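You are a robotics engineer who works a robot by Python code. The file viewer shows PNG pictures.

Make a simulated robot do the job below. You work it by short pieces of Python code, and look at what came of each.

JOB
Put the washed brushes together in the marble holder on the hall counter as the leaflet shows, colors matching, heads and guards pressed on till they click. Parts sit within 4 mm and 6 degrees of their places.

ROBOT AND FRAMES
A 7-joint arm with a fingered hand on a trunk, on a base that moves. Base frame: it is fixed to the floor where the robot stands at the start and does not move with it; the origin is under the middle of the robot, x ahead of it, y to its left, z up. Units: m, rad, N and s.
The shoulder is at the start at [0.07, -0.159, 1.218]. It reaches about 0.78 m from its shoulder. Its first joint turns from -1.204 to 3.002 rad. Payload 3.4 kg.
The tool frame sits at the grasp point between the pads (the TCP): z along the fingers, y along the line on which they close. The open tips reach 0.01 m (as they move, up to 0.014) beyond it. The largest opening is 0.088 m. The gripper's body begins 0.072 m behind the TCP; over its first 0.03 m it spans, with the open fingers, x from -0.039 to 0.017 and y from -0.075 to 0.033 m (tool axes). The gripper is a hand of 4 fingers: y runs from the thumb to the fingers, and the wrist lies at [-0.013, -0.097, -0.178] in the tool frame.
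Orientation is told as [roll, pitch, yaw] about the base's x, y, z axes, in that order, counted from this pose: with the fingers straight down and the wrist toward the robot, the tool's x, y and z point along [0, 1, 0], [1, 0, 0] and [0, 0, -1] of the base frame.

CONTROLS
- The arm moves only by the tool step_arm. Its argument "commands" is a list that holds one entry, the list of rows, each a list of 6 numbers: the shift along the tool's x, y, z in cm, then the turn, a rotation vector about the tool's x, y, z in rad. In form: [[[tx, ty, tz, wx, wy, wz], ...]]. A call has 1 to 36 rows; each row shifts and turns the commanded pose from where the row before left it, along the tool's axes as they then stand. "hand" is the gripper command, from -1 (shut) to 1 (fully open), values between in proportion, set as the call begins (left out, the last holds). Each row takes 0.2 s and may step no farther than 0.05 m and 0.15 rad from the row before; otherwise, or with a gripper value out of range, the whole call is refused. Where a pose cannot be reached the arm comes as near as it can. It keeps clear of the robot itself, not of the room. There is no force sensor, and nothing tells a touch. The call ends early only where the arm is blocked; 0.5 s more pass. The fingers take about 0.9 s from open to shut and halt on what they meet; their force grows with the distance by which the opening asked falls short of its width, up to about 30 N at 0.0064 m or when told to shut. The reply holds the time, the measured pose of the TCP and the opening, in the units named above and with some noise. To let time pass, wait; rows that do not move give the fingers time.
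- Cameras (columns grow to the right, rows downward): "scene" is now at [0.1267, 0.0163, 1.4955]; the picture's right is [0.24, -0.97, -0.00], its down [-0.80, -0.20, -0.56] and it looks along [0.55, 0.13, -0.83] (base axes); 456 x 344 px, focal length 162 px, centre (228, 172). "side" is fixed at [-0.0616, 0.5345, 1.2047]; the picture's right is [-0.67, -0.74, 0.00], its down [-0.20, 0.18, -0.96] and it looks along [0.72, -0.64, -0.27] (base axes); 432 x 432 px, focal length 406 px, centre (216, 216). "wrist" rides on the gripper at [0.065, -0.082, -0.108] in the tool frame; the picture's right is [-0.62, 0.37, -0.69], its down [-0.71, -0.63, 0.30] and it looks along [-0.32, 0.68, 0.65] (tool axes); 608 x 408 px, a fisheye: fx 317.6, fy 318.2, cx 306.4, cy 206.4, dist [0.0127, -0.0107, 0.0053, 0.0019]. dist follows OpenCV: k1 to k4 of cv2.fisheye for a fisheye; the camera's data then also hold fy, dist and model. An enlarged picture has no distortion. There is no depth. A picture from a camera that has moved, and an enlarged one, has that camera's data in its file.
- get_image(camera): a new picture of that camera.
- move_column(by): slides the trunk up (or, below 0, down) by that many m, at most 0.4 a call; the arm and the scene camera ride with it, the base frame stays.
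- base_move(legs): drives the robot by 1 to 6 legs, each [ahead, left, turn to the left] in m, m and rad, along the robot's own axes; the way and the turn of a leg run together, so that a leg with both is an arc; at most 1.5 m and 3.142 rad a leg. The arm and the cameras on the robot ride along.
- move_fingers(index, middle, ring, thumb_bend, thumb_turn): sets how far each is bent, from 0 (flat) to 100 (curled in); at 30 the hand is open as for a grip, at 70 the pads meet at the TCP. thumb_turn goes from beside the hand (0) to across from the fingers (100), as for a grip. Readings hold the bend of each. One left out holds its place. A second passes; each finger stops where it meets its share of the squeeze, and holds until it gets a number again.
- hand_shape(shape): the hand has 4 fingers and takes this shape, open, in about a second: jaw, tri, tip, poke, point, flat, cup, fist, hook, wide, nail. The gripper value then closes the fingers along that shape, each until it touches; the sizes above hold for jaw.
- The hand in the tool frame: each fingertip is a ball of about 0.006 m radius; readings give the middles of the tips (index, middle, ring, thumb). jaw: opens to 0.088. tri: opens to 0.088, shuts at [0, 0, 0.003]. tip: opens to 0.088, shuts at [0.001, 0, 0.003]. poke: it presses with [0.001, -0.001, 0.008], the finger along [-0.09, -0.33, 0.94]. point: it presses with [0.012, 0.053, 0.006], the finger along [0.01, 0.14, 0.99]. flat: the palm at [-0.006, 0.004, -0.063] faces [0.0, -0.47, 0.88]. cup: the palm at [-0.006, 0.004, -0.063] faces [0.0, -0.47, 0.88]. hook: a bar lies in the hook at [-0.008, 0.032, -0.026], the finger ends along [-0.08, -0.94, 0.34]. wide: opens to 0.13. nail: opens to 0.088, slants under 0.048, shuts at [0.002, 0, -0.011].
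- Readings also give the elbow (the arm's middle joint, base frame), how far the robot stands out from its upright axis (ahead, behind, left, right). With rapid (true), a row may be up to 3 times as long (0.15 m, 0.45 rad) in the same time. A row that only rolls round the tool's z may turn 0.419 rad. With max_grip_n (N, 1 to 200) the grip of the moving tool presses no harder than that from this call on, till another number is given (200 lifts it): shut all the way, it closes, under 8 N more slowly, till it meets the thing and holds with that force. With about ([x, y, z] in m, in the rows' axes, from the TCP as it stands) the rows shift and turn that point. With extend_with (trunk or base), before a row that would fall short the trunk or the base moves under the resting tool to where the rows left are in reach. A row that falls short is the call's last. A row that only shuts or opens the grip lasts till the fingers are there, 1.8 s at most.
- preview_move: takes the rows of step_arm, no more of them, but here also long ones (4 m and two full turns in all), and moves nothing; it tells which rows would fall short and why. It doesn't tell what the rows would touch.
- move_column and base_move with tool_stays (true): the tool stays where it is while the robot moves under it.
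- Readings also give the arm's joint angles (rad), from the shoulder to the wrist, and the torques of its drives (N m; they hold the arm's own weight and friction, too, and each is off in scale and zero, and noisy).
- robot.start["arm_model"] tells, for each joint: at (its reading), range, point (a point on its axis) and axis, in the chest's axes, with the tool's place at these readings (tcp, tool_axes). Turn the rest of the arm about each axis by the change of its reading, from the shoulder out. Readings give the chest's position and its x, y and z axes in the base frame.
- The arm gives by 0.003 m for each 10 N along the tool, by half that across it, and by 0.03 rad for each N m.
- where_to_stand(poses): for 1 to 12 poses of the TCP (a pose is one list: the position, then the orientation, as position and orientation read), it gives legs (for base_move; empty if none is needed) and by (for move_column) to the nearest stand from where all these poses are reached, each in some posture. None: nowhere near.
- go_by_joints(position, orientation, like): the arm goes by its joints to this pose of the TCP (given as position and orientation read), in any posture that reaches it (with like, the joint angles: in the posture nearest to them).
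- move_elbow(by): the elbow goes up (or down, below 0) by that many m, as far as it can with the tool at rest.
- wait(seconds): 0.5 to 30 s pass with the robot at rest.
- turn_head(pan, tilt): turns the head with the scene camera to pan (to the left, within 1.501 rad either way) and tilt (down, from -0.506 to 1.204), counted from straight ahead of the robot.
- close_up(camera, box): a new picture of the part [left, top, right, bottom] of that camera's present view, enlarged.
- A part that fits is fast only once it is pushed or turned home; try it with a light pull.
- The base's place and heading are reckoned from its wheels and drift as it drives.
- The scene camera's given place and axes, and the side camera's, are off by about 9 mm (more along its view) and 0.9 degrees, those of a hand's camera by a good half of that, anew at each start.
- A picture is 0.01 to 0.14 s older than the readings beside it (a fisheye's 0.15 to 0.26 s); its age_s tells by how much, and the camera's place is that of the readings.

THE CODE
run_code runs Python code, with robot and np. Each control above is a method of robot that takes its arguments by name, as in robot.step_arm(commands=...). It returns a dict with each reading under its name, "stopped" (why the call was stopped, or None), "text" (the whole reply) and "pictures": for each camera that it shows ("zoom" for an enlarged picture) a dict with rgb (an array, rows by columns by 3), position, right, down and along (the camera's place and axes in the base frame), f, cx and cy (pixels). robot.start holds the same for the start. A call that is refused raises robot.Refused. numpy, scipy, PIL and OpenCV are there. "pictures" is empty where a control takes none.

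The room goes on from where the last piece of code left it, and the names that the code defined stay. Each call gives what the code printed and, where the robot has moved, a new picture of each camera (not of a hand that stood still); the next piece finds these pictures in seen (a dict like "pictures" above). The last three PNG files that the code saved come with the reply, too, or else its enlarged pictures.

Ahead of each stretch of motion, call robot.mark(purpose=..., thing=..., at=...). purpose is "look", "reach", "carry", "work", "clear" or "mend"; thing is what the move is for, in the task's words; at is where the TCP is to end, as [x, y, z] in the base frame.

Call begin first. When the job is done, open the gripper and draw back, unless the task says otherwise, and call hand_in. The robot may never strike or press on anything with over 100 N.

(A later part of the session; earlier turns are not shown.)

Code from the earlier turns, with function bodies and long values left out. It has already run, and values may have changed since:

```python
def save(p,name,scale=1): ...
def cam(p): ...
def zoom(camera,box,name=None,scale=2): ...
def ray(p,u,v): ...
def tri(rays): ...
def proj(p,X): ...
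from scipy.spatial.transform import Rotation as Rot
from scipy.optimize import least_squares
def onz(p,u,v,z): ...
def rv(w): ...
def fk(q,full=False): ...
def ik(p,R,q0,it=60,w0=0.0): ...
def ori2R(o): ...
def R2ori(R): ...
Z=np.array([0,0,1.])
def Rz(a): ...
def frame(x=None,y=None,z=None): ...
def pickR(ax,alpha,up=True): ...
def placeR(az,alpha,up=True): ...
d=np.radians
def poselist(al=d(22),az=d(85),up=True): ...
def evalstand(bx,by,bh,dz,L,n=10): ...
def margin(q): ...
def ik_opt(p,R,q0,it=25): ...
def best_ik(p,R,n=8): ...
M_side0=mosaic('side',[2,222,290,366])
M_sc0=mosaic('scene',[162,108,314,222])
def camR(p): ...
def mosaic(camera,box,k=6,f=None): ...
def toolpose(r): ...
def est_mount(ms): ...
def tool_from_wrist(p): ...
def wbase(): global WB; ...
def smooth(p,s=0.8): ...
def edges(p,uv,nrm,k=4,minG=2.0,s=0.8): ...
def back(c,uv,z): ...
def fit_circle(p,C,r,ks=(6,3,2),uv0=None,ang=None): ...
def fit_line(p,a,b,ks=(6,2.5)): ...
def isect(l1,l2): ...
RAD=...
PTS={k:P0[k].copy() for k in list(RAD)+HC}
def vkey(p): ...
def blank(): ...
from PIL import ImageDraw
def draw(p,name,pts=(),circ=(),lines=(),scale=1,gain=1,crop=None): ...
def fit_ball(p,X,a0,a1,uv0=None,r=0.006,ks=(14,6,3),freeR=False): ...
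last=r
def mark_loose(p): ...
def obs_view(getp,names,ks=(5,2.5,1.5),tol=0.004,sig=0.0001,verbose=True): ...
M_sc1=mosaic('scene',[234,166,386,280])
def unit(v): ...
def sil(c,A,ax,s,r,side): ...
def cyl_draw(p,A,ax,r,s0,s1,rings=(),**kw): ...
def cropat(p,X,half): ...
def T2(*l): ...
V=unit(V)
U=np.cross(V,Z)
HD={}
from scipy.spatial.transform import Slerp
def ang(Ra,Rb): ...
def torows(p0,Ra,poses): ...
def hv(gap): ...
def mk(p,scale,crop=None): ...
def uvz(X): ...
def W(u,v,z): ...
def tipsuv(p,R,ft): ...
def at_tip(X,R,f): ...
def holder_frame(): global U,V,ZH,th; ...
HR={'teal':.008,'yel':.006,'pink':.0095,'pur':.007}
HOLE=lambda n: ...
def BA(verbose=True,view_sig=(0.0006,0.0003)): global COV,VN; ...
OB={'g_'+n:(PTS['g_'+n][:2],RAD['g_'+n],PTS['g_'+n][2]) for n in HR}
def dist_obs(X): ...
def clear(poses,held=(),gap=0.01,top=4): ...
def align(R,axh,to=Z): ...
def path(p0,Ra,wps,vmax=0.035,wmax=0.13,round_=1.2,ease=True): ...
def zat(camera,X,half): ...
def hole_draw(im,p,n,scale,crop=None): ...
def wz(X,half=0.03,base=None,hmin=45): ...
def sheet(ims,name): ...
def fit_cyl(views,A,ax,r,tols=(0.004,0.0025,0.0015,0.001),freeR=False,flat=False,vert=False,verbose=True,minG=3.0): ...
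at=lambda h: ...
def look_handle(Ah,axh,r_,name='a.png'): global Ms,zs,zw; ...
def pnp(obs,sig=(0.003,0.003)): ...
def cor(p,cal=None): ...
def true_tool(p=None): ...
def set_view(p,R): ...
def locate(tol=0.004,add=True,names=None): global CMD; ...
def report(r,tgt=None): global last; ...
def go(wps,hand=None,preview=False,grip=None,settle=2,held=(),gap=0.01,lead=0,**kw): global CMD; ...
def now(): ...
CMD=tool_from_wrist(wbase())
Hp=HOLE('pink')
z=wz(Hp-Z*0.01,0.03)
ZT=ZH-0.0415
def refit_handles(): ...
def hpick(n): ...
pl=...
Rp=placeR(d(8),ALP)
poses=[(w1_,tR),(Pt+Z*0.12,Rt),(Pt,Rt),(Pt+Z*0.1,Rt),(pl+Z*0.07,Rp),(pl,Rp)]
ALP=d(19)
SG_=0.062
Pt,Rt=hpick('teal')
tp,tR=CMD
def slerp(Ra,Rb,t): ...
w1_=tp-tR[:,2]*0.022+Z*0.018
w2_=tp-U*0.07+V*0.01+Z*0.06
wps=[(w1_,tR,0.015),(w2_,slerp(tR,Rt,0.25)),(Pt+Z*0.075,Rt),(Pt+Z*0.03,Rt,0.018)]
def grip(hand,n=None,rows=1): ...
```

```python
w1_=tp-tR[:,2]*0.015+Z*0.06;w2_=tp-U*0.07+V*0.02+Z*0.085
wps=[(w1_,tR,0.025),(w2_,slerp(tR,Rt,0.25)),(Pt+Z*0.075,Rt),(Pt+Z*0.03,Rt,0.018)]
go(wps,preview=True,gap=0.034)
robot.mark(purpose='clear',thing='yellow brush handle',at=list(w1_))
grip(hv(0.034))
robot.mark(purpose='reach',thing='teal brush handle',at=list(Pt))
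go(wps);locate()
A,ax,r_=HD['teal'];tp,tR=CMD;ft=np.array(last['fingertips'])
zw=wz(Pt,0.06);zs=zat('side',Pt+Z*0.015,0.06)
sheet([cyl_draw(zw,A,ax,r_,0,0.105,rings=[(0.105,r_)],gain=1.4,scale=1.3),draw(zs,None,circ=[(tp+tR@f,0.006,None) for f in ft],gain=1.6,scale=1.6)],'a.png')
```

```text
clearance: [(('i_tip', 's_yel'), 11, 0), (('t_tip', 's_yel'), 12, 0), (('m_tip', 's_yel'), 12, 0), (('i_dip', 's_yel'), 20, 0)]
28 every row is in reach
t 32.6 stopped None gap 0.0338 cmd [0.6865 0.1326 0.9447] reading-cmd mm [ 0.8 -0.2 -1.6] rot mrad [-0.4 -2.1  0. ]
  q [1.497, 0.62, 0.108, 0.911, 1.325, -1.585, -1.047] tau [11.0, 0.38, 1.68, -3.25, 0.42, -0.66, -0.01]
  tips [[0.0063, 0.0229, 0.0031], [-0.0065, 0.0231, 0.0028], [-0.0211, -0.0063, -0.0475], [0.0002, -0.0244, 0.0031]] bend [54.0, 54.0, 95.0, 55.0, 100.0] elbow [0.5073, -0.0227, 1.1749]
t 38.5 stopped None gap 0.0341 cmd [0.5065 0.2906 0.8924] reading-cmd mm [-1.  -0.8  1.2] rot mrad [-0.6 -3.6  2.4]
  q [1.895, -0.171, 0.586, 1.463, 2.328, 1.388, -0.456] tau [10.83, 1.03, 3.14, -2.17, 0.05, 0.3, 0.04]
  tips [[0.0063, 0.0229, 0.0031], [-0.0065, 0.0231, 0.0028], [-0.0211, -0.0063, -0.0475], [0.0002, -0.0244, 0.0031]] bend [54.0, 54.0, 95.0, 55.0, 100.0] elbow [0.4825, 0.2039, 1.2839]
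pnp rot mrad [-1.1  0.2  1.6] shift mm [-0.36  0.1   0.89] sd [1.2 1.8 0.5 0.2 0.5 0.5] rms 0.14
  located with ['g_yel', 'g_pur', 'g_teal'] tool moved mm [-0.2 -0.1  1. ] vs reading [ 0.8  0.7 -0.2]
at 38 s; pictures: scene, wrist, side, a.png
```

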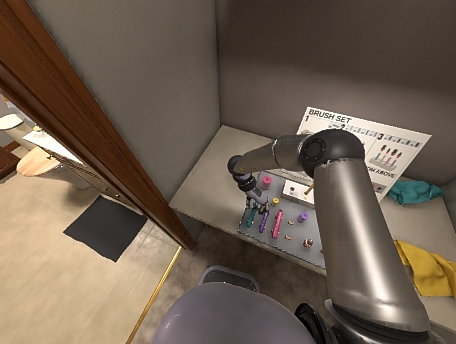

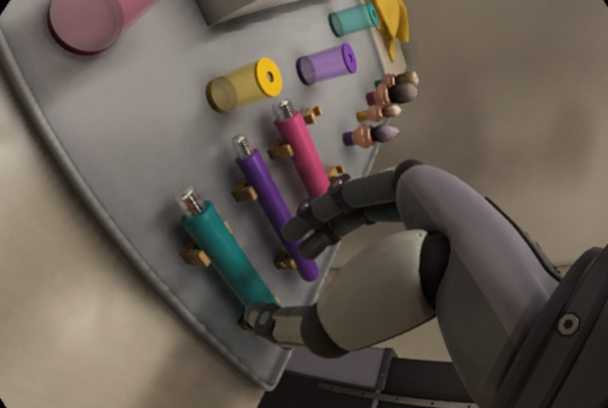

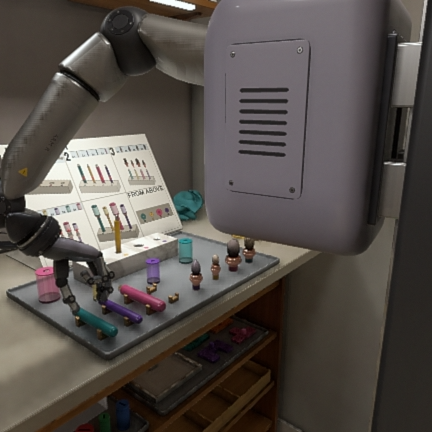

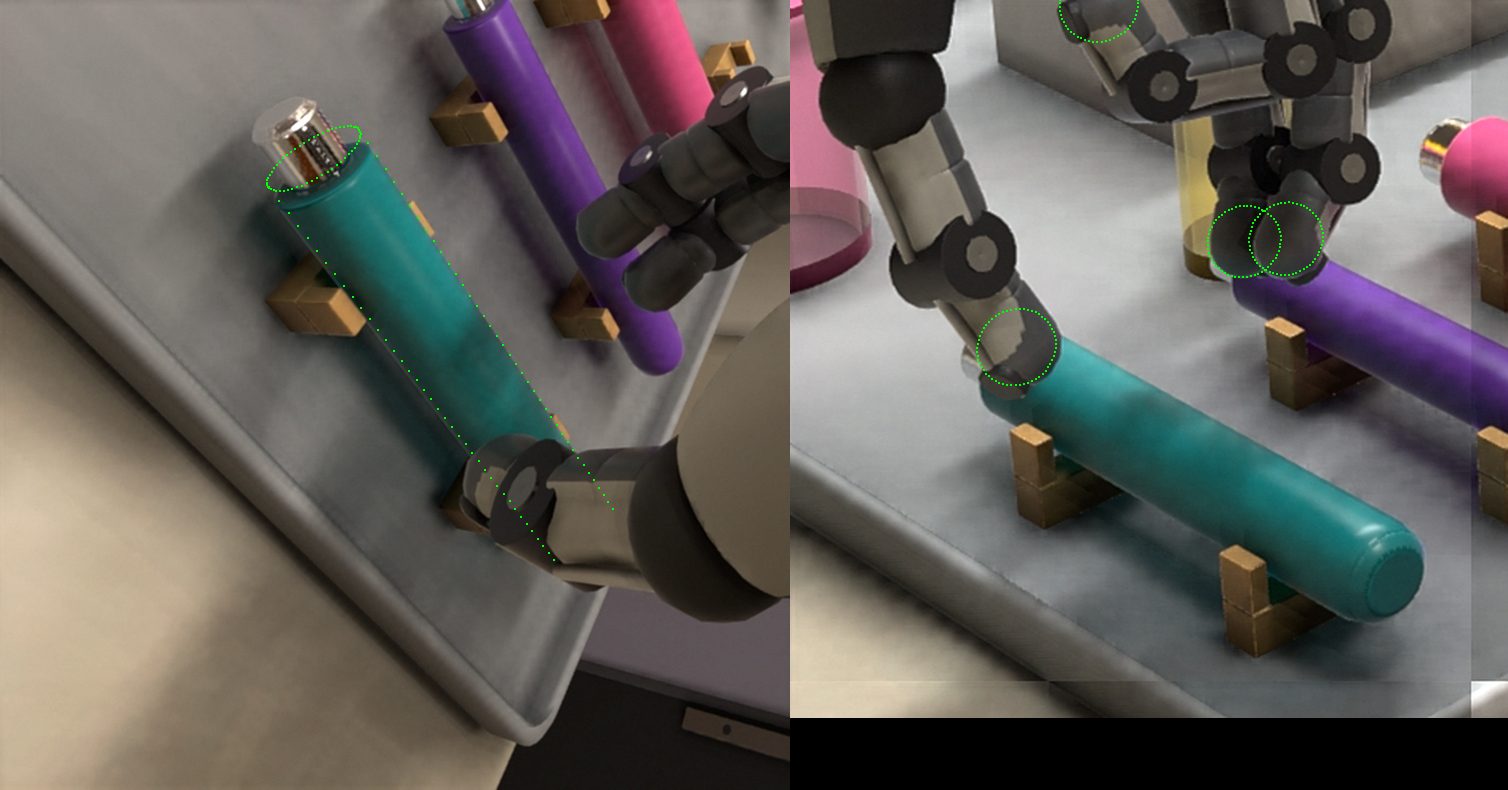

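```python
go([(Pt+Z*0.012,Rt,0.012),(Pt,Rt,0.005)],settle=0)
grip(-1,14)
tp,tR=CMD;Ah=(A-ax*0.002-tp)@tR;axh=ax@tR
robot.mark(purpose='carry',thing='teal brush handle',at=list(HOLE('teal')+Z*0.03))
go([(tp+Z*0.012,tR,0.008),(tp+Z*0.05,tR,0.02)]);locate()
tp,tR=CMD;A2=tp+tR@Ah;ax2=tR@axh
zs=zat('side',A2+ax2*0.05,0.06);zw=wz(A2+ax2*0.06,0.07);Ms=zat('scene',A2+ax2*0.05,0.06)
A2,ax2,_=fit_cyl([(zw,np.linspace(0.08,0.1,12),(1,-1)),(zs,np.linspace(0.008,0.045,20),(1,-1)),(Ms,np.linspace(0.008,0.045,12),(1,-1))],A2,ax2,HR['teal'])
Ah=(A2-tp)@tR;axh=ax2@tR;print('in hand',np.round(Ah,4),np.round(axh,4),'at grip',np.round(Ah+axh*0.064,4))
kw=dict(rings=[(0.105,r_),(0,r_-0.002)],gain=1.4)
sheet([cyl_draw(zw,A2,ax2,r_,0,0.105,scale=1.2,**kw),cyl_draw(zs,A2,ax2,r_,0,0.105,scale=1.5,**kw),cyl_draw(Ms,A2,ax2,r_,0,0.105,scale=2.5,**kw)],'a.png')
```

```text
t 40.2 stopped None gap 0.0341 cmd [0.5065 0.2906 0.8624] reading-cmd mm [-0.4  0.2 -2. ] rot mrad [-0.3 -3.2  0.4]
  q [1.773, -0.161, 0.597, 1.386, 2.244, 1.391, -0.428] tau [10.8, 1.25, 3.43, -2.36, -0.02, 0.47, -0.01]
  tips [[0.0063, 0.0229, 0.0031], [-0.0065, 0.0231, 0.0028], [-0.0211, -0.0063, -0.0475], [0.0002, -0.0244, 0.0031]] bend [54.0, 54.0, 95.0, 55.0, 100.0] elbow [0.4868, 0.2031, 1.2506]
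t 41.9 stopped None gap 0.0127 cmd [0.5065 0.2906 0.8624] reading-cmd mm [-0.2  0.2 -2.1] rot mrad [-0.  -3.2  0.8]
  q [1.773, -0.161, 0.597, 1.386, 2.243, 1.391, -0.429] tau [11.29, 0.68, 3.34, -2.17, 0.08, 0.42, 0.04]
  tips [[0.007, 0.0082, 0.0033], [-0.0078, 0.0122, 0.0027], [-0.0213, -0.0048, -0.0474], [0.0001, -0.0121, 0.0021]] bend [67.0, 65.0, 96.0, 64.0, 100.0] elbow [0.4868, 0.2031, 1.2506]
t 43.7 stopped None gap 0.0112 cmd [0.5065 0.2906 0.9124] reading-cmd mm [-1.   0.5 -3.9] rot mrad [-0.7 -3.2  1.5]
  q [1.904, -0.113, 0.656, 1.491, 2.274, 1.445, -0.421] tau [11.58, 1.64, 3.64, -2.35, 0.08, 0.48, 0.01]
  tips [[0.007, 0.0082, 0.0033], [-0.0063, 0.0109, 0.0034], [-0.0207, -0.005, -0.0544], [0.0001, -0.0109, 0.0021]] bend [68.0, 66.0, 100.0, 64.0, 100.0] elbow [0.4868, 0.1926, 1.2889]
pnp rot mrad [ 1.4  0.  -0.1] shift mm [-0.13  1.6  -2.13] sd [1.9 2.  1.9 0.4 1.  0.8] rms 0.12
  located with ['g_yel'] tool moved mm [-0.1  1.7 -2.2] vs reading [0.8 1.3 1.6]
cyl [0.4431 0.2826 0.9087] [0.9923 0.1236 0.0037] 0.00801 sd [0.15 0.18 4.97 5.65 0.01] res mm [('wri', 3, 0.08, 0.09), ('wri', 12, -0.08, 0.16), ('sid', 14, 0.15, 0.37), ('sid', 16, 0.12, 0.46), ('sce', 12, 0.24, 0.24), ('sce', 12, -0.22, 0.22)]
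in hand [-0.06    0.0002  0.0223] [ 0.9441  0.0248 -0.3288] at grip [0.0004 0.0018 0.0012]
at 44 s; pictures: scene, wrist, side, a.png
```

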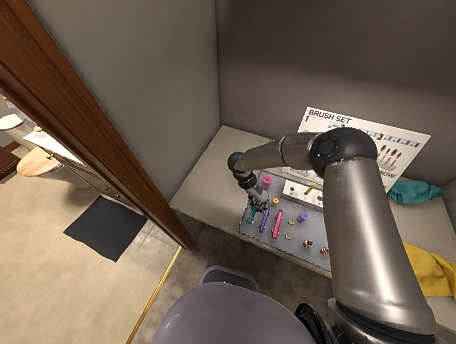

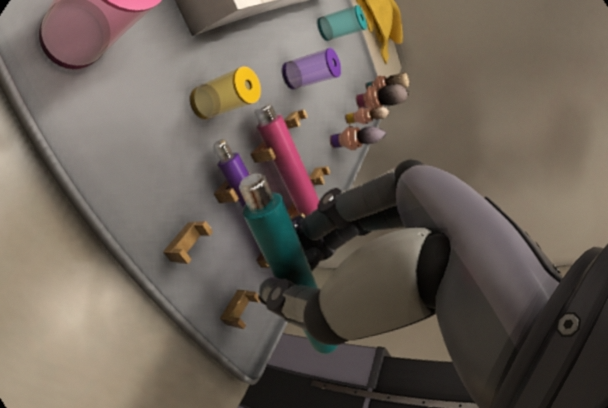

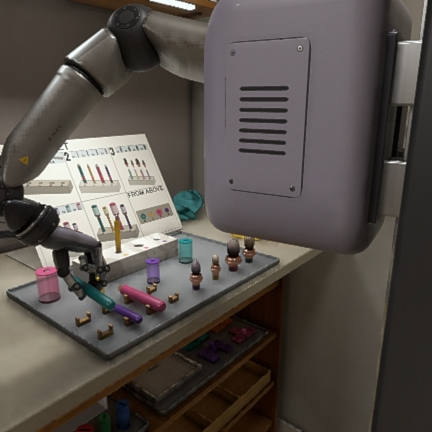

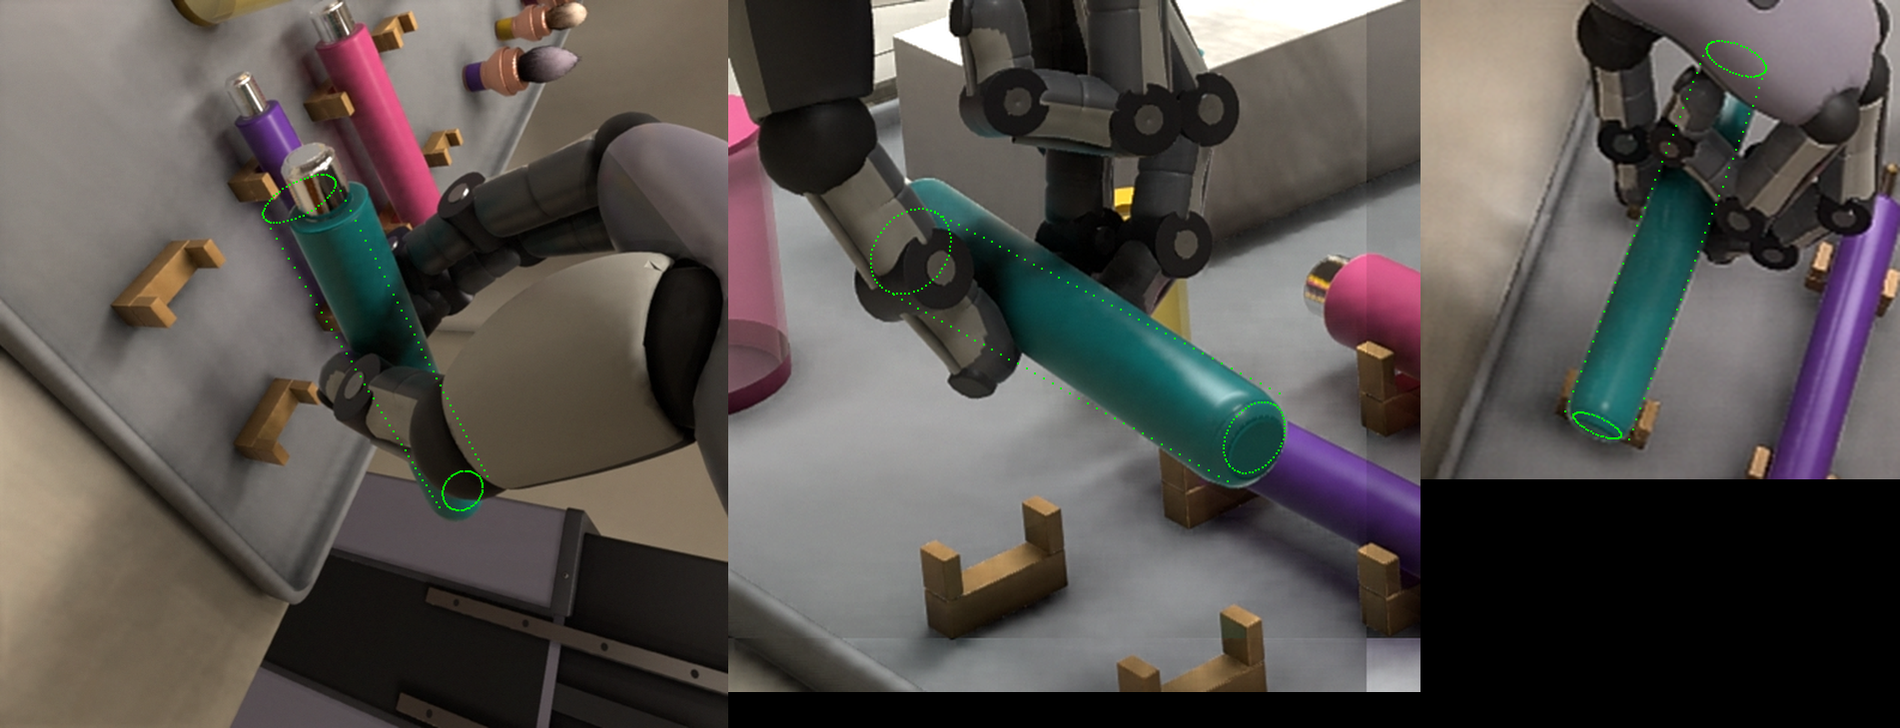

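```python
Bq=T2((zs,1.5,1256-729,446),(Ms,2.5,1603-1421,430));Sq=T2((zw,1.2,332,210),(zs,1.5,925-729,222));print(Bq,Sq,np.linalg.norm(Bq[0]-Sq[0]))
A2,ax2,_=fit_cyl([(zw,np.linspace(0.08,0.1,12),(1,-1)),(zs,np.linspace(0.008,0.045,20),(1,-1)),(Ms,np.linspace(0.008,0.045,12),(1,-1))],Bq[0],Sq[0]-Bq[0],HR['teal'],tols=(0.0025,0.0015,0.001),minG=2)
Ah=(A2-tp)@tR;axh=ax2@tR;print('in hand',np.round(Ah,4),np.round(axh,4),'at grip',np.round(Ah+axh*0.064,4))
sheet([cyl_draw(zw,A2,ax2,r_,0,0.105,scale=1.2,**kw),cyl_draw(zs,A2,ax2,r_,0,0.105,scale=1.5,**kw),cyl_draw(Ms,A2,ax2,r_,0,0.105,scale=2.5,**kw)],'a.png')
Rp=align(placeR(d(5),ALP),axh);Ht=HOLE('teal');pre=Ht+Z*0.014-Rp@Ah
held=[(Ah+axh*s,r_) for s in(0.008,0.03,0.1)]
mid=tp*0.55+pre*0.45;mid[2]=pre[2]+0.02
wps=[(mid,slerp(tR,Rp,0.5)),(pre+Z*0.02,Rp),(pre,Rp,0.01)]
go(wps,preview=True,held=held);clear([(pre-Z*0.048,Rp)],gap=0.034)
```

```text
(array([0.44396233, 0.28172255, 0.9064766 ]), [np.float64(0.000520672256768211), np.float64(0.0005206722567680142)]) (array([0.54357121, 0.29446812, 0.9155083 ]), [np.float64(0.0004518415971538056), np.float64(0.00045184159715389976)]) 0.10082633104154723
cyl [0.4441 0.2814 0.906 ] [0.9753 0.1796 0.1289] 0.00803 sd [0.16 0.17 5.1  4.78 0.01] res mm [('wri', 11, 0.09, 0.09), ('wri', 12, -0.2, 0.2), ('sid', 20, 0.24, 0.24), ('sid', 18, -0.25, 0.25), ('sce', 12, 0.32, 0.67), ('sce', 12, 0.08, 0.59)]
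in hand [-0.0584  0.0016  0.0245] [ 0.8952 -0.0333 -0.4443] at grip [-0.0011 -0.0005 -0.0039]
clearance: [(('held0', 'holder'), 14, 14), (('m_pip', 's_yel'), 19, 13), (('i_pip', 's_yel'), 20, 14), (('m_dip', 's_yel'), 25, 13)]
17 every row is in reach
clearance: [(('i_pip', 's_yel'), 12, 0), (('r_pip', 'holder'), 13, 0), (('i_dip', 's_yel'), 13, 0), (('m_dip', 's_yel'), 13, 0)]
at 44 s; pictures: scene, wrist, side, a.png
```

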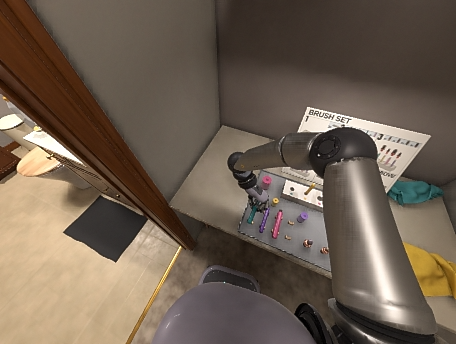

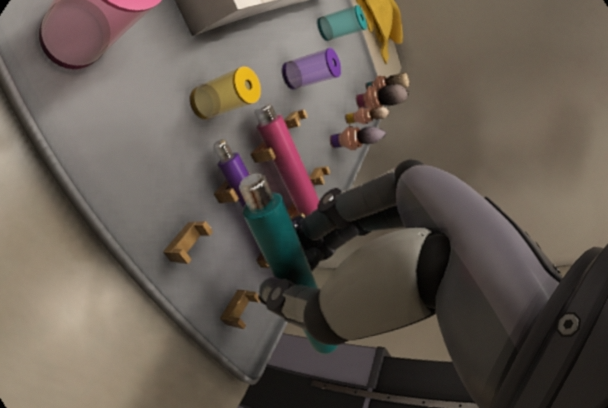

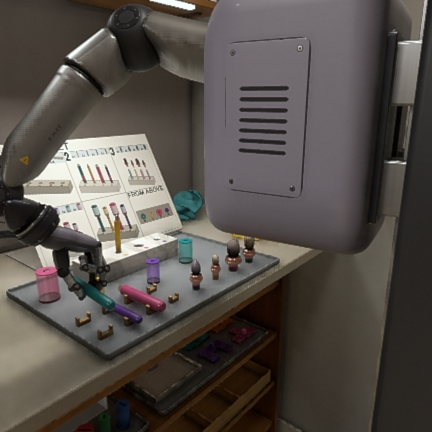

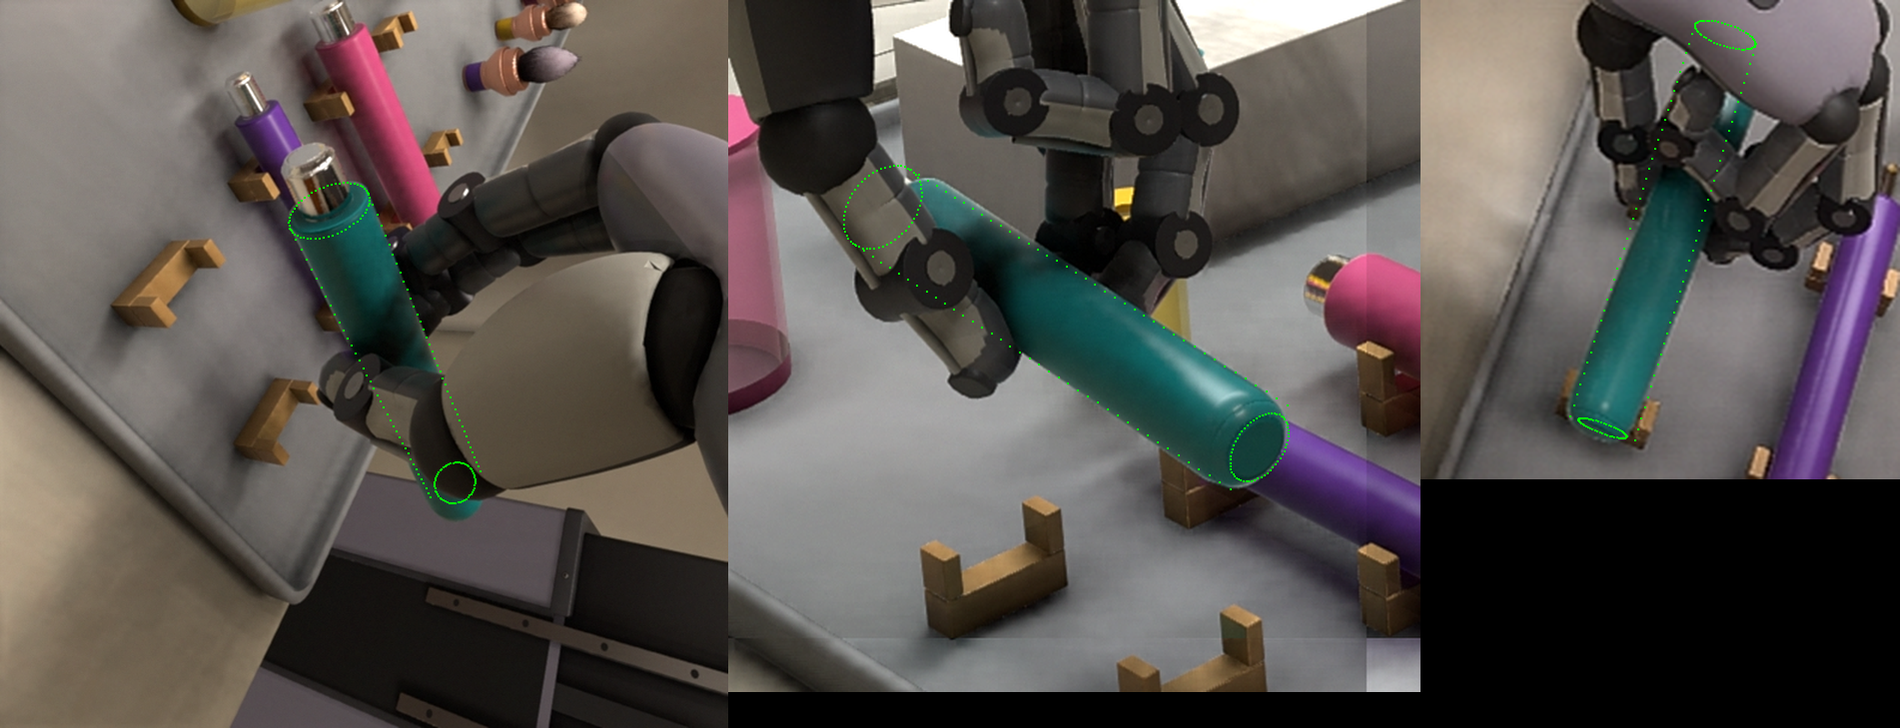

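```python
A2=Bq[0];ax2=unit(Sq[0]-Bq[0]);Ah=(A2-tp)@tR;axh=ax2@tR
Rp=align(placeR(d(5),ALP),axh);Ht=HOLE('teal');pre=Ht+Z*0.016-Rp@Ah
mid=tp*0.55+pre*0.45;mid[2]=pre[2]+0.02
wps=[(mid,slerp(tR,Rp,0.5)),(pre+Z*0.02,Rp),(pre,Rp,0.01)]
robot.mark(purpose='carry',thing='teal brush handle',at=list(pre-Z*0.05))
go(wps);locate()
def show_handle(A2,ax2,r_,n,name='a.png'):
    kw=dict(rings=[(0.105,r_),(0,r_-0.002)],gain=1.3)
    sheet([cyl_draw(zw,A2,ax2,r_,0,0.105,scale=1.2,**kw),cyl_draw(zs,A2,ax2,r_,0,0.105,scale=1.6,**kw),cyl_draw(Ms,A2,ax2,r_,0,0.105,scale=2.5,**kw)],name)
tp,tR=CMD;A2=tp+tR@Ah;ax2=tR@axh
zs=zat('side',A2+ax2*0.05,0.075);Ms=zat('scene',A2+ax2*0.05,0.06);zw=wz(A2+ax2*0.055,0.075)
show_handle(A2,ax2,r_,'teal')
```

```text
t 47.4 stopped None gap 0.0112 cmd [0.6763 0.1973 0.9657] reading-cmd mm [-1.5 -1.5  1.8] rot mrad [-6.8 -1.7 -1. ]
  q [2.016, -0.14, 0.272, 1.976, 1.033, 1.391, 1.145] tau [10.01, 1.34, 1.3, -1.63, -0.1, 0.71, 0.05]
  tips [[0.006, 0.008, 0.0024], [-0.0081, 0.0112, 0.0033], [-0.0215, -0.0035, -0.055], [0.0001, -0.0109, 0.0021]] bend [69.0, 66.0, 100.0, 64.0, 100.0] elbow [0.4808, 0.1851, 1.31]
pnp rot mrad [-1.5 -0.1  0.8] shift mm [ 0.42 -1.94  1.22] sd [1.9 1.8 1.6 0.4 0.4 0.5] rms 0.41
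  located with ['dot_teal', 'hold_BL'] tool moved mm [ 0.5 -2.   1.3] vs reading [ 2.  -0.5 -0.5]
at 47 s; pictures: scene, wrist, side, a.png
```

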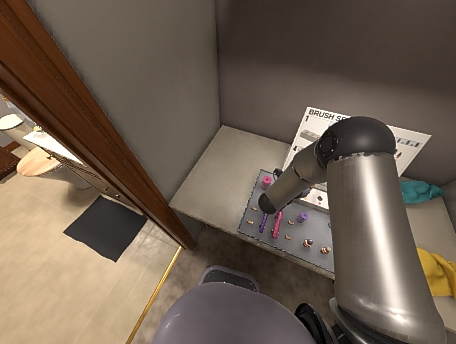

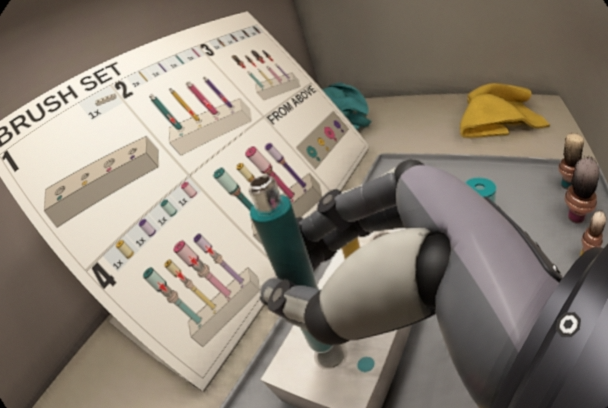

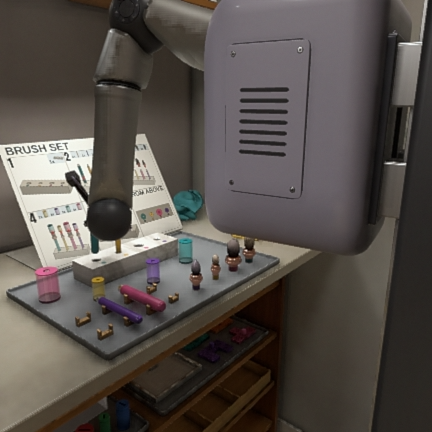

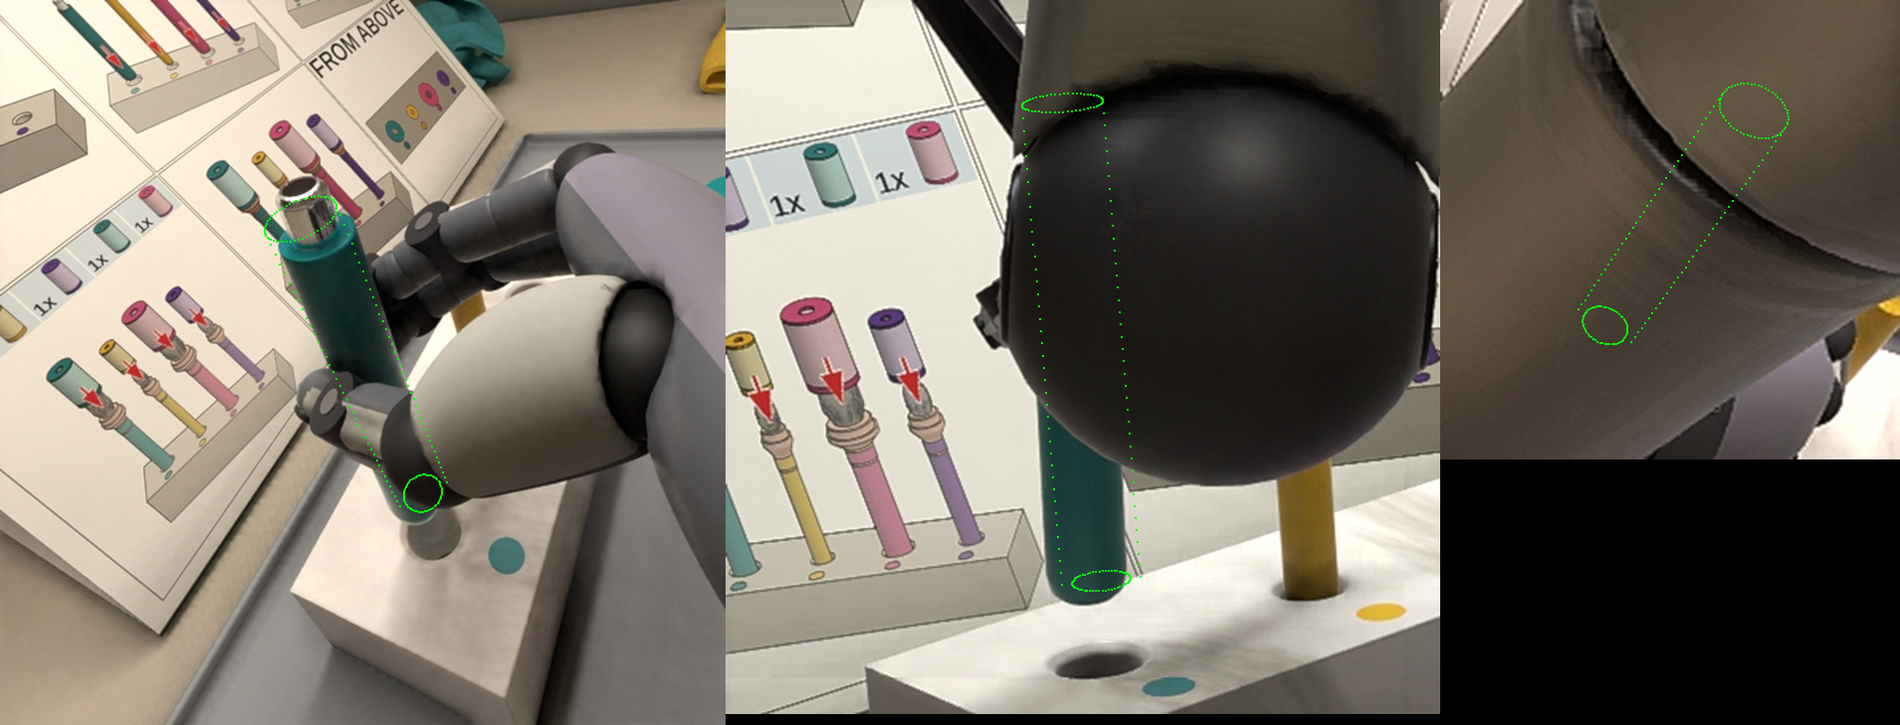

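```python
def basis(ax):
    e1=unit(np.cross(ax,Z if abs(ax[2])<0.8 else U));return e1,np.cross(ax,e1)
def feat_pts(c,A,ax,ft):
    e1,e2=basis(ax);kind=ft[0]
    if kind=='sil':
        s=np.array(ft[1],float);out=[]
        for sd in (ft[3] if len(ft)>3 else(1,-1)):
            X,N=sil(c,A,ax,s,ft[2],sd);uv=np.atleast_2d(proj(c,X));tg=np.atleast_2d(proj(c,X+ax*1e-4))-uv;out.append((X,np.c_[tg[:,1],-tg[:,0]]))
        X=np.vstack([o[0] for o in out]);n=np.vstack([o[1] for o in out])
    elif kind=='ring':   # s, r, centre angle (0 = toward the camera), half range, deg
        w=c['position']-(A+ax*ft[1]);w=unit(w-ax*(w@ax));t=np.cross(ax,w);a=np.radians(ft[3]+np.linspace(-ft[4],ft[4],ft[5] if len(ft)>5 else 16))
        X=A+ax*ft[1]+ft[2]*(np.outer(np.cos(a),w)+np.outer(np.sin(a),t));T=np.outer(-np.sin(a),w)+np.outer(np.cos(a),t)
        tg=proj(c,X+T*1e-4)-proj(c,X);n=np.c_[tg[:,1],-tg[:,0]]
    elif kind=='cap':    # profile, sign along the axis, angles from..to
        pr=np.array(ft[1]);s=np.interp(np.linspace(0,len(pr)-1,4*len(pr)),range(len(pr)),pr[:,0]);rr=np.interp(np.linspace(0,len(pr)-1,4*len(pr)),range(len(pr)),pr[:,1]);a=np.linspace(0,2*np.pi,90,endpoint=False)
        P=(A+s[:,None,None]*ax+rr[:,None,None]*(np.cos(a)[None,:,None]*e1+np.sin(a)[None,:,None]*e2)).reshape(-1,3);uv=proj(c,P)
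        C0=A+ax*pr[0,0];dv=proj(c,C0+ax*ft[2]*1e-3)-proj(c,C0);a0=np.arctan2(dv[1],dv[0]);b=a0+np.radians(np.linspace(ft[3],ft[4],14));n=np.c_[np.cos(b),np.sin(b)]
        X=P[(uv@n.T).argmax(0)]
    return X,n/np.linalg.norm(n,axis=1)[:,None]
def fit_body(views,A,ax,tols=(0.004,0.0025,0.0015,0.001,0.0007),tilt_sd=0.3,pos_sd=0.01,minG=2.0,verbose=True,name=None,ax_prior=None,scale=None):
    A=np.array(A,float);ax=unit(ax);A0=A.copy();ax0=ax.copy() if ax_prior is None else np.array(ax_prior,float)
    views=[v for v in views if v[0] is not None]
    for tol in tols:
        D=[]
        for p,fts in views:
            smooth(p);c=cor(p)
            for ft in fts:
                X,n=feat_pts(c,A,ax,ft);uv=np.atleast_2d(proj(c,X));mm=((X.mean(0)-c['position'])@c['along'])/p['f']
                e,ok=edges(p,uv,n,max(2.5,tol/mm),minG=minG*min(1,mm/0.0003)**0.5,s=0.8 if mm>0.0002 else 1.3)
                if ok.sum()>1: D.append((c,X[ok]-A,e[ok],n[ok],max(0.5,max(0.00015,tol/6)/mm),mm,ft[0],p))
        e1,e2=basis(ax)
        def res(x,split=False):
            R=rv(x[3]*e1+x[4]*e2);o=[np.sum((np.atleast_2d(proj(c,A+x[:3]+L@R.T))-e)*n,1)/sg for c,L,e,n,sg,mm,k,p in D]
            if split: return o
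            o=np.concatenate(o);o=o/(1+o**2/4)**0.3
            return np.r_[o,(A+x[:3]-A0)/pos_sd,(R@ax-ax0)/tilt_sd]
        s_=least_squares(res,np.zeros(5),x_scale=[1e-3]*3+[1e-2]*2);sp=res(s_.x,True);A=A+s_.x[:3];ax=rv(s_.x[3]*e1+s_.x[4]*e2)@ax
    if verbose:
        sd_=np.sqrt(np.diag(np.linalg.inv(s_.jac.T@s_.jac)))
        print('body',np.round(A,4),np.round(ax,4),'sd',np.round(sd_*1e3,2),'res mm',[(dd[0]['cam'][:3],dd[6],len(o),round(float(np.median(np.abs(o))*dd[4]*dd[5]*1e3),2)) for o,dd in zip(sp,D)])
    if name:
        ims=[]
        for p,fts in views:
            c=cor(p);sc=scale or 700/max(p['rgb'].shape[:2]);im=draw(p,None,scale=sc,gain=1.35);Dr=ImageDraw.Draw(im)
            for ft in fts:
                for u,v in np.atleast_2d(proj(c,feat_pts(c,A,ax,ft)[0]))*sc: Dr.rectangle([u-1,v-1,u+1,v+1],fill=(0,255,0))
            ims.append(im)
        sheet(ims,name)
    return A,ax
def butt(r): return [(0,r-0.0024),(0.0006,r-0.0015),(0.0016,r-0.0008),(0.0035,r-0.0003),(0.006,r)]
zb=wz(A2,0.025);zt_=wz(A2+ax2*0.085,0.03);zs=zat('side',A2+ax2*0.01,0.035)
A3,ax3=fit_body([(zt_,[('sil',np.linspace(0.08,0.1,10),r_),('ring',0.105,r_-0.0003,0,80)]),(zb,[('cap',butt(r_),-1,-10,75)]),(zs,[('sil',np.linspace(0.008,0.024,12),r_),('cap',butt(r_),-1,-70,70)])],A2-Z*0.0035+np.array([0.002,0.002,0]),unit(ax2-np.array([0.03,0.03,0])),name='a.png')
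print('butt - hole',np.round((A3-Ht)*1e3,1),'tilt',np.degrees(np.arccos(ax3[2])))
```

```text
body [0.6761 0.1954 0.9011] [-0.0077 -0.0416  0.9991] sd [0.1  0.05 0.1  1.29 1.17] res mm [('wri', 'sil', 14, 0.1), ('wri', 'ring', 11, 0.22), ('wri', 'cap', 14, 0.05), ('sid', 'sil', 23, 0.14), ('sid', 'cap', 14, 0.11)]
butt - hole [ 1.1  1.1 14.7] tilt 2.422346440408717
at 47 s; pictures: a.png
```

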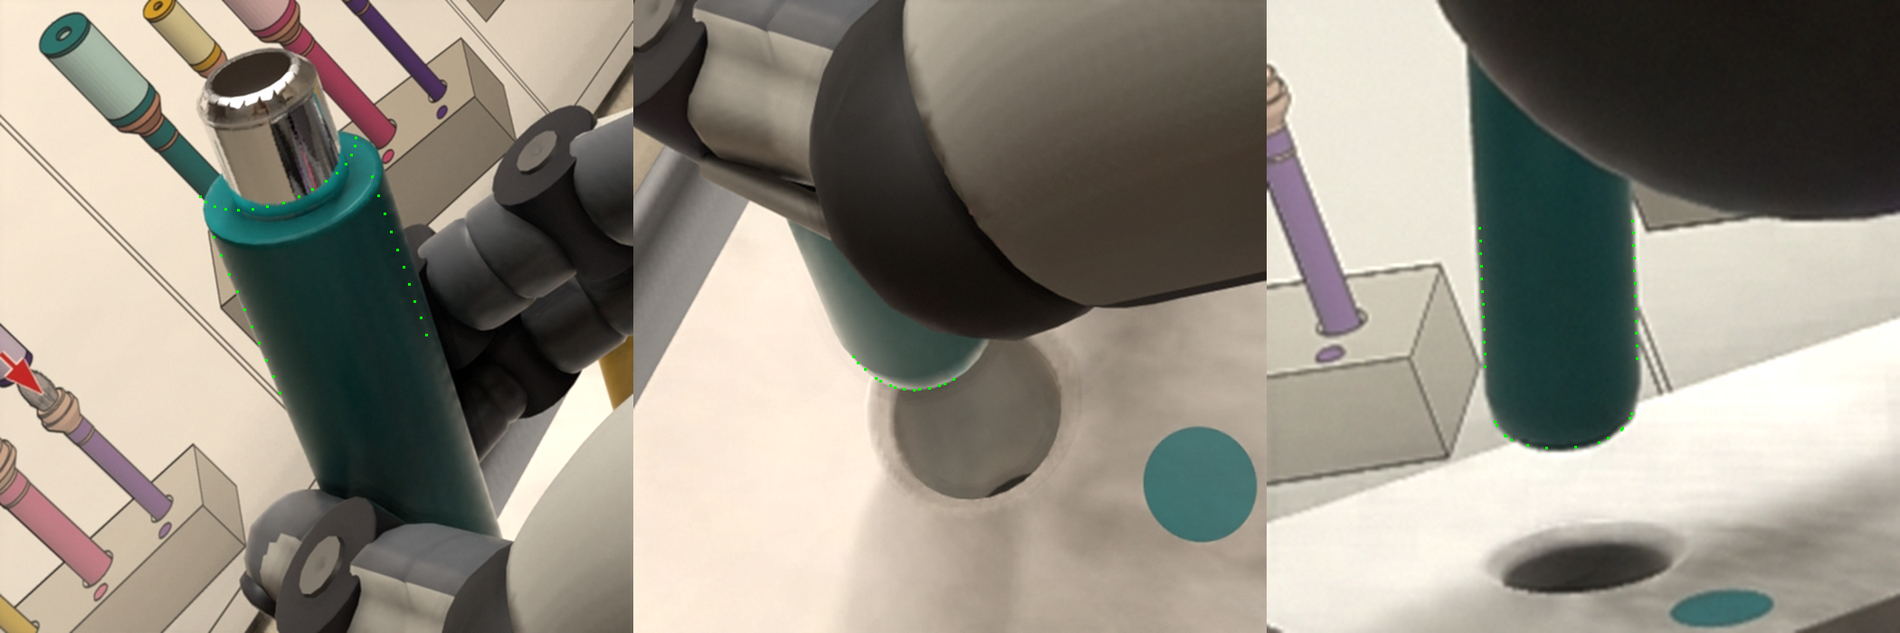

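```python
for Lb in(0.1025,0.102):
    A3,ax3=fit_body([(zt_,[('sil',np.linspace(0.072,0.098,14),r_),('ring',Lb-0.0004,r_-0.0001,0,80)]),(zb,[('cap',butt(r_),-1,-10,75),('sil',np.linspace(0.008,0.016,5),r_,(1,-1))]),(zs,[('sil',np.linspace(0.008,0.024,12),r_),('cap',butt(r_),-1,-70,70)])],A3,ax3,tols=(0.001,0.0007,0.0005),name='a.png')
    print('butt - hole',np.round((A3-Ht)*1e3,1),'tilt',np.degrees(np.arccos(ax3[2])))
o=fit_circle(zb,Ht-Z*0.002,0.0087,ks=(8,4,3),ang=np.radians(np.linspace(100,300,40)));print(o[1]-Ht,o[2:])
```

```text
body [0.6762 0.1954 0.9011] [-0.0215 -0.0343  0.9992] sd [0.1  0.05 0.1  0.99 0.95] res mm [('wri', 'sil', 18, 0.14), ('wri', 'ring', 15, 0.13), ('wri', 'cap', 13, 0.03), ('wri', 'sil', 10, 0.2), ('sid', 'sil', 23, 0.15), ('sid', 'cap', 14, 0.13)]
butt - hole [ 1.2  1.1 14.7] tilt 2.31833884308038
body [0.6762 0.1954 0.9011] [-0.0153 -0.038   0.9992] sd [0.1  0.05 0.1  1.02 0.96] res mm [('wri', 'sil', 20, 0.12), ('wri', 'ring', 14, 0.15), ('wri', 'cap', 13, 0.03), ('wri', 'sil', 10, 0.21), ('sid', 'sil', 23, 0.15), ('sid', 'cap', 14, 0.12)]
butt - hole [ 1.1  1.1 14.7] tilt 2.3486565376032047
[ 0.00023152  0.00012287 -0.002     ] (np.float64(0.00904156448183939), np.float64(0.2111948529072657), np.float64(0.85))
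at 47 s; pictures: a.png
```

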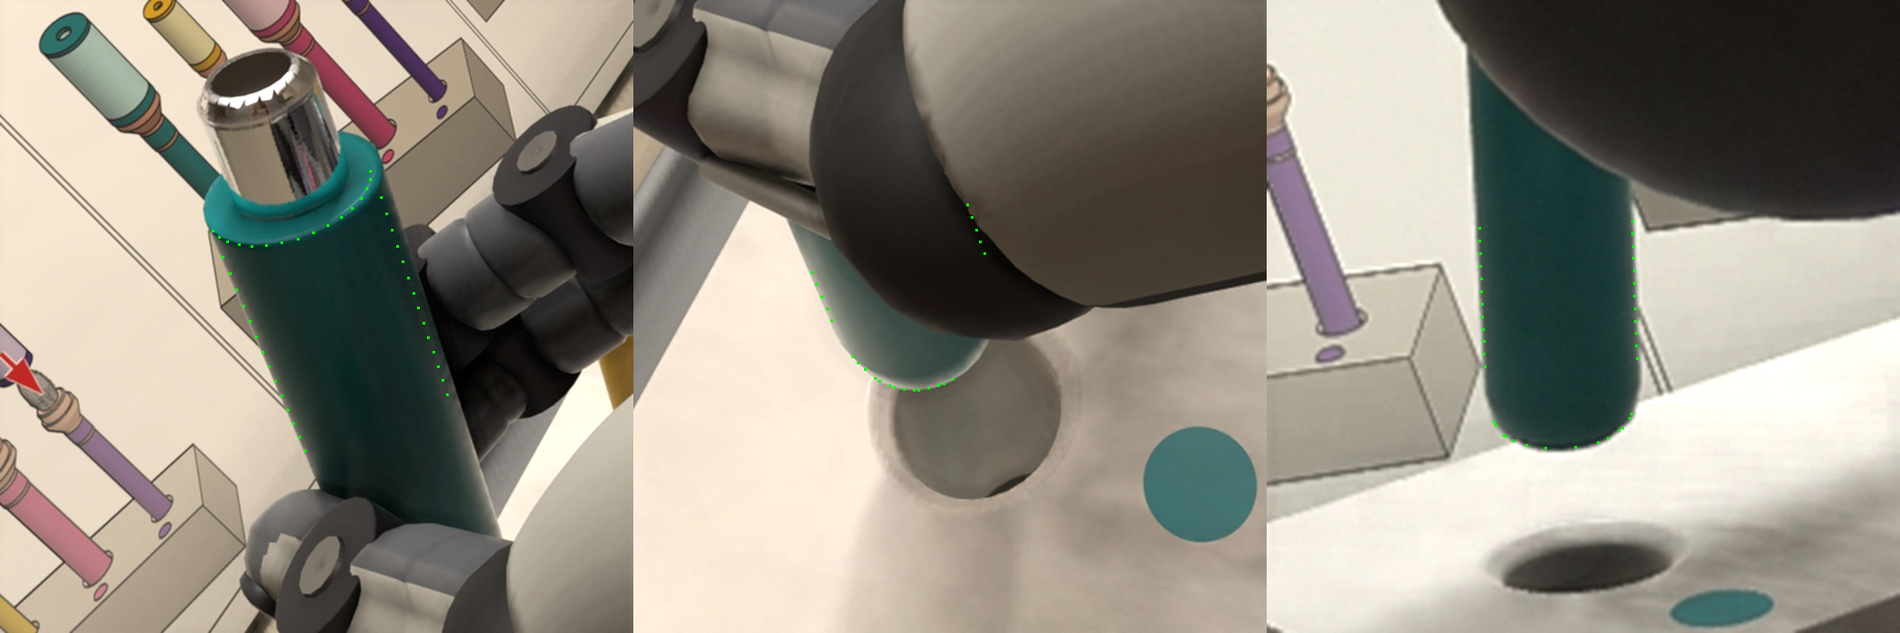

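```python
HR['teal']=r_=0.0083
A3,ax3=fit_body([(zt_,[('sil',np.linspace(0.072,0.098,14),r_),('ring',0.102,r_-0.0002,0,80)]),(zb,[('cap',butt(r_),-1,-10,75)]),(zs,[('sil',np.linspace(0.008,0.024,12),r_),('cap',butt(r_),-1,-70,70)])],A3,ax3,tols=(0.001,0.0007,0.0005))
def insert_handle(n,A3,ax3,depth=0.034):
    global Ah,axh
    tp,tR=CMD;Ah=(A3-tp)@tR;axh=ax3@tR;H=HOLE(n);print('butt - hole',np.round((A3-H)*1e3,1),'tilt',np.degrees(np.arccos(ax3[2])))
    Rp=align(tR,axh);at=lambda h:H+Z*h-Rp@Ah
    clear([(at(-depth),Rp)],gap=0.034)
    go([(at(0.005),Rp,0.004),(at(-0.004),Rp,0.004),(at(-depth+0.005),Rp,0.007),(at(-depth),Rp,0.004)],round_=0.5)
robot.mark(purpose='carry',thing='teal brush handle',at=list(CMD[0]-Z*0.049))
insert_handle('teal',A3,ax3);locate()
tp,tR=CMD;A2=tp+tR@Ah;ax2=tR@axh;print('butt - hole',np.round((A2-Ht)*1e3,1))
zw=wz(A2+ax2*0.07,0.06);zs=zat('side',Ht+Z*0.03,0.07)
sheet([cyl_draw(zw,A2,ax2,r_,0,0.102,rings=[(0.102,r_)],gain=1.3,scale=1.3),cyl_draw(zs,A2,ax2,r_,0,0.102,rings=[(0.102,r_)],gain=1.3,scale=1.8)],'a.png')
```

```text
body [0.6761 0.1953 0.9016] [-0.0267 -0.0348  0.999 ] sd [0.11 0.05 0.11 0.99 1.02] res mm [('wri', 'sil', 28, 0.19), ('wri', 'ring', 14, 0.09), ('wri', 'cap', 11, 0.03), ('sid', 'sil', 24, 0.19), ('sid', 'cap', 14, 0.16)]
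butt - hole [ 1.1  1.1 15.1] tilt 2.51235777999855
clearance: [(('i_pip', 's_yel'), 15, 0), (('m_dip', 's_yel'), 15, 0), (('i_dip', 's_yel'), 16, 0), (('r_pip', 'holder'), 17, 0)]
t 50.3 stopped None gap 0.0104 cmd [0.6775 0.1965 0.9178] reading-cmd mm [-0.2 -0.9  0.5] rot mrad [-0.9 -7.1 -1. ]
  q [1.852, -0.166, 0.234, 1.843, 1.021, 1.398, 1.138] tau [8.71, 0.07, 2.06, -0.4, 0.09, -0.06, -0.09]
  tips [[0.0061, 0.0067, 0.0035], [-0.0083, 0.0112, 0.0021], [-0.0215, -0.0035, -0.055], [-0.0002, -0.0099, 0.0022]] bend [70.0, 66.0, 100.0, 65.0, 100.0] elbow [0.4904, 0.1926, 1.2704]
pnp rot mrad [-3.5 -2.5 -2.2] shift mm [-0.13  0.01  0.82] sd [1.2 1.4 0.8 0.3 0.2 0.4] rms 0.97
  located with ['g_teal', 'hold_FL', 'hold_BL', 'hold_BR', 'hold_FR'] tool moved mm [-0.  -0.5  1.3] vs reading [0.1 0.4 0.8]
butt - hole [  0.1  -0.8 -32.7]
at 50 s; pictures: scene, wrist, side, a.png
```

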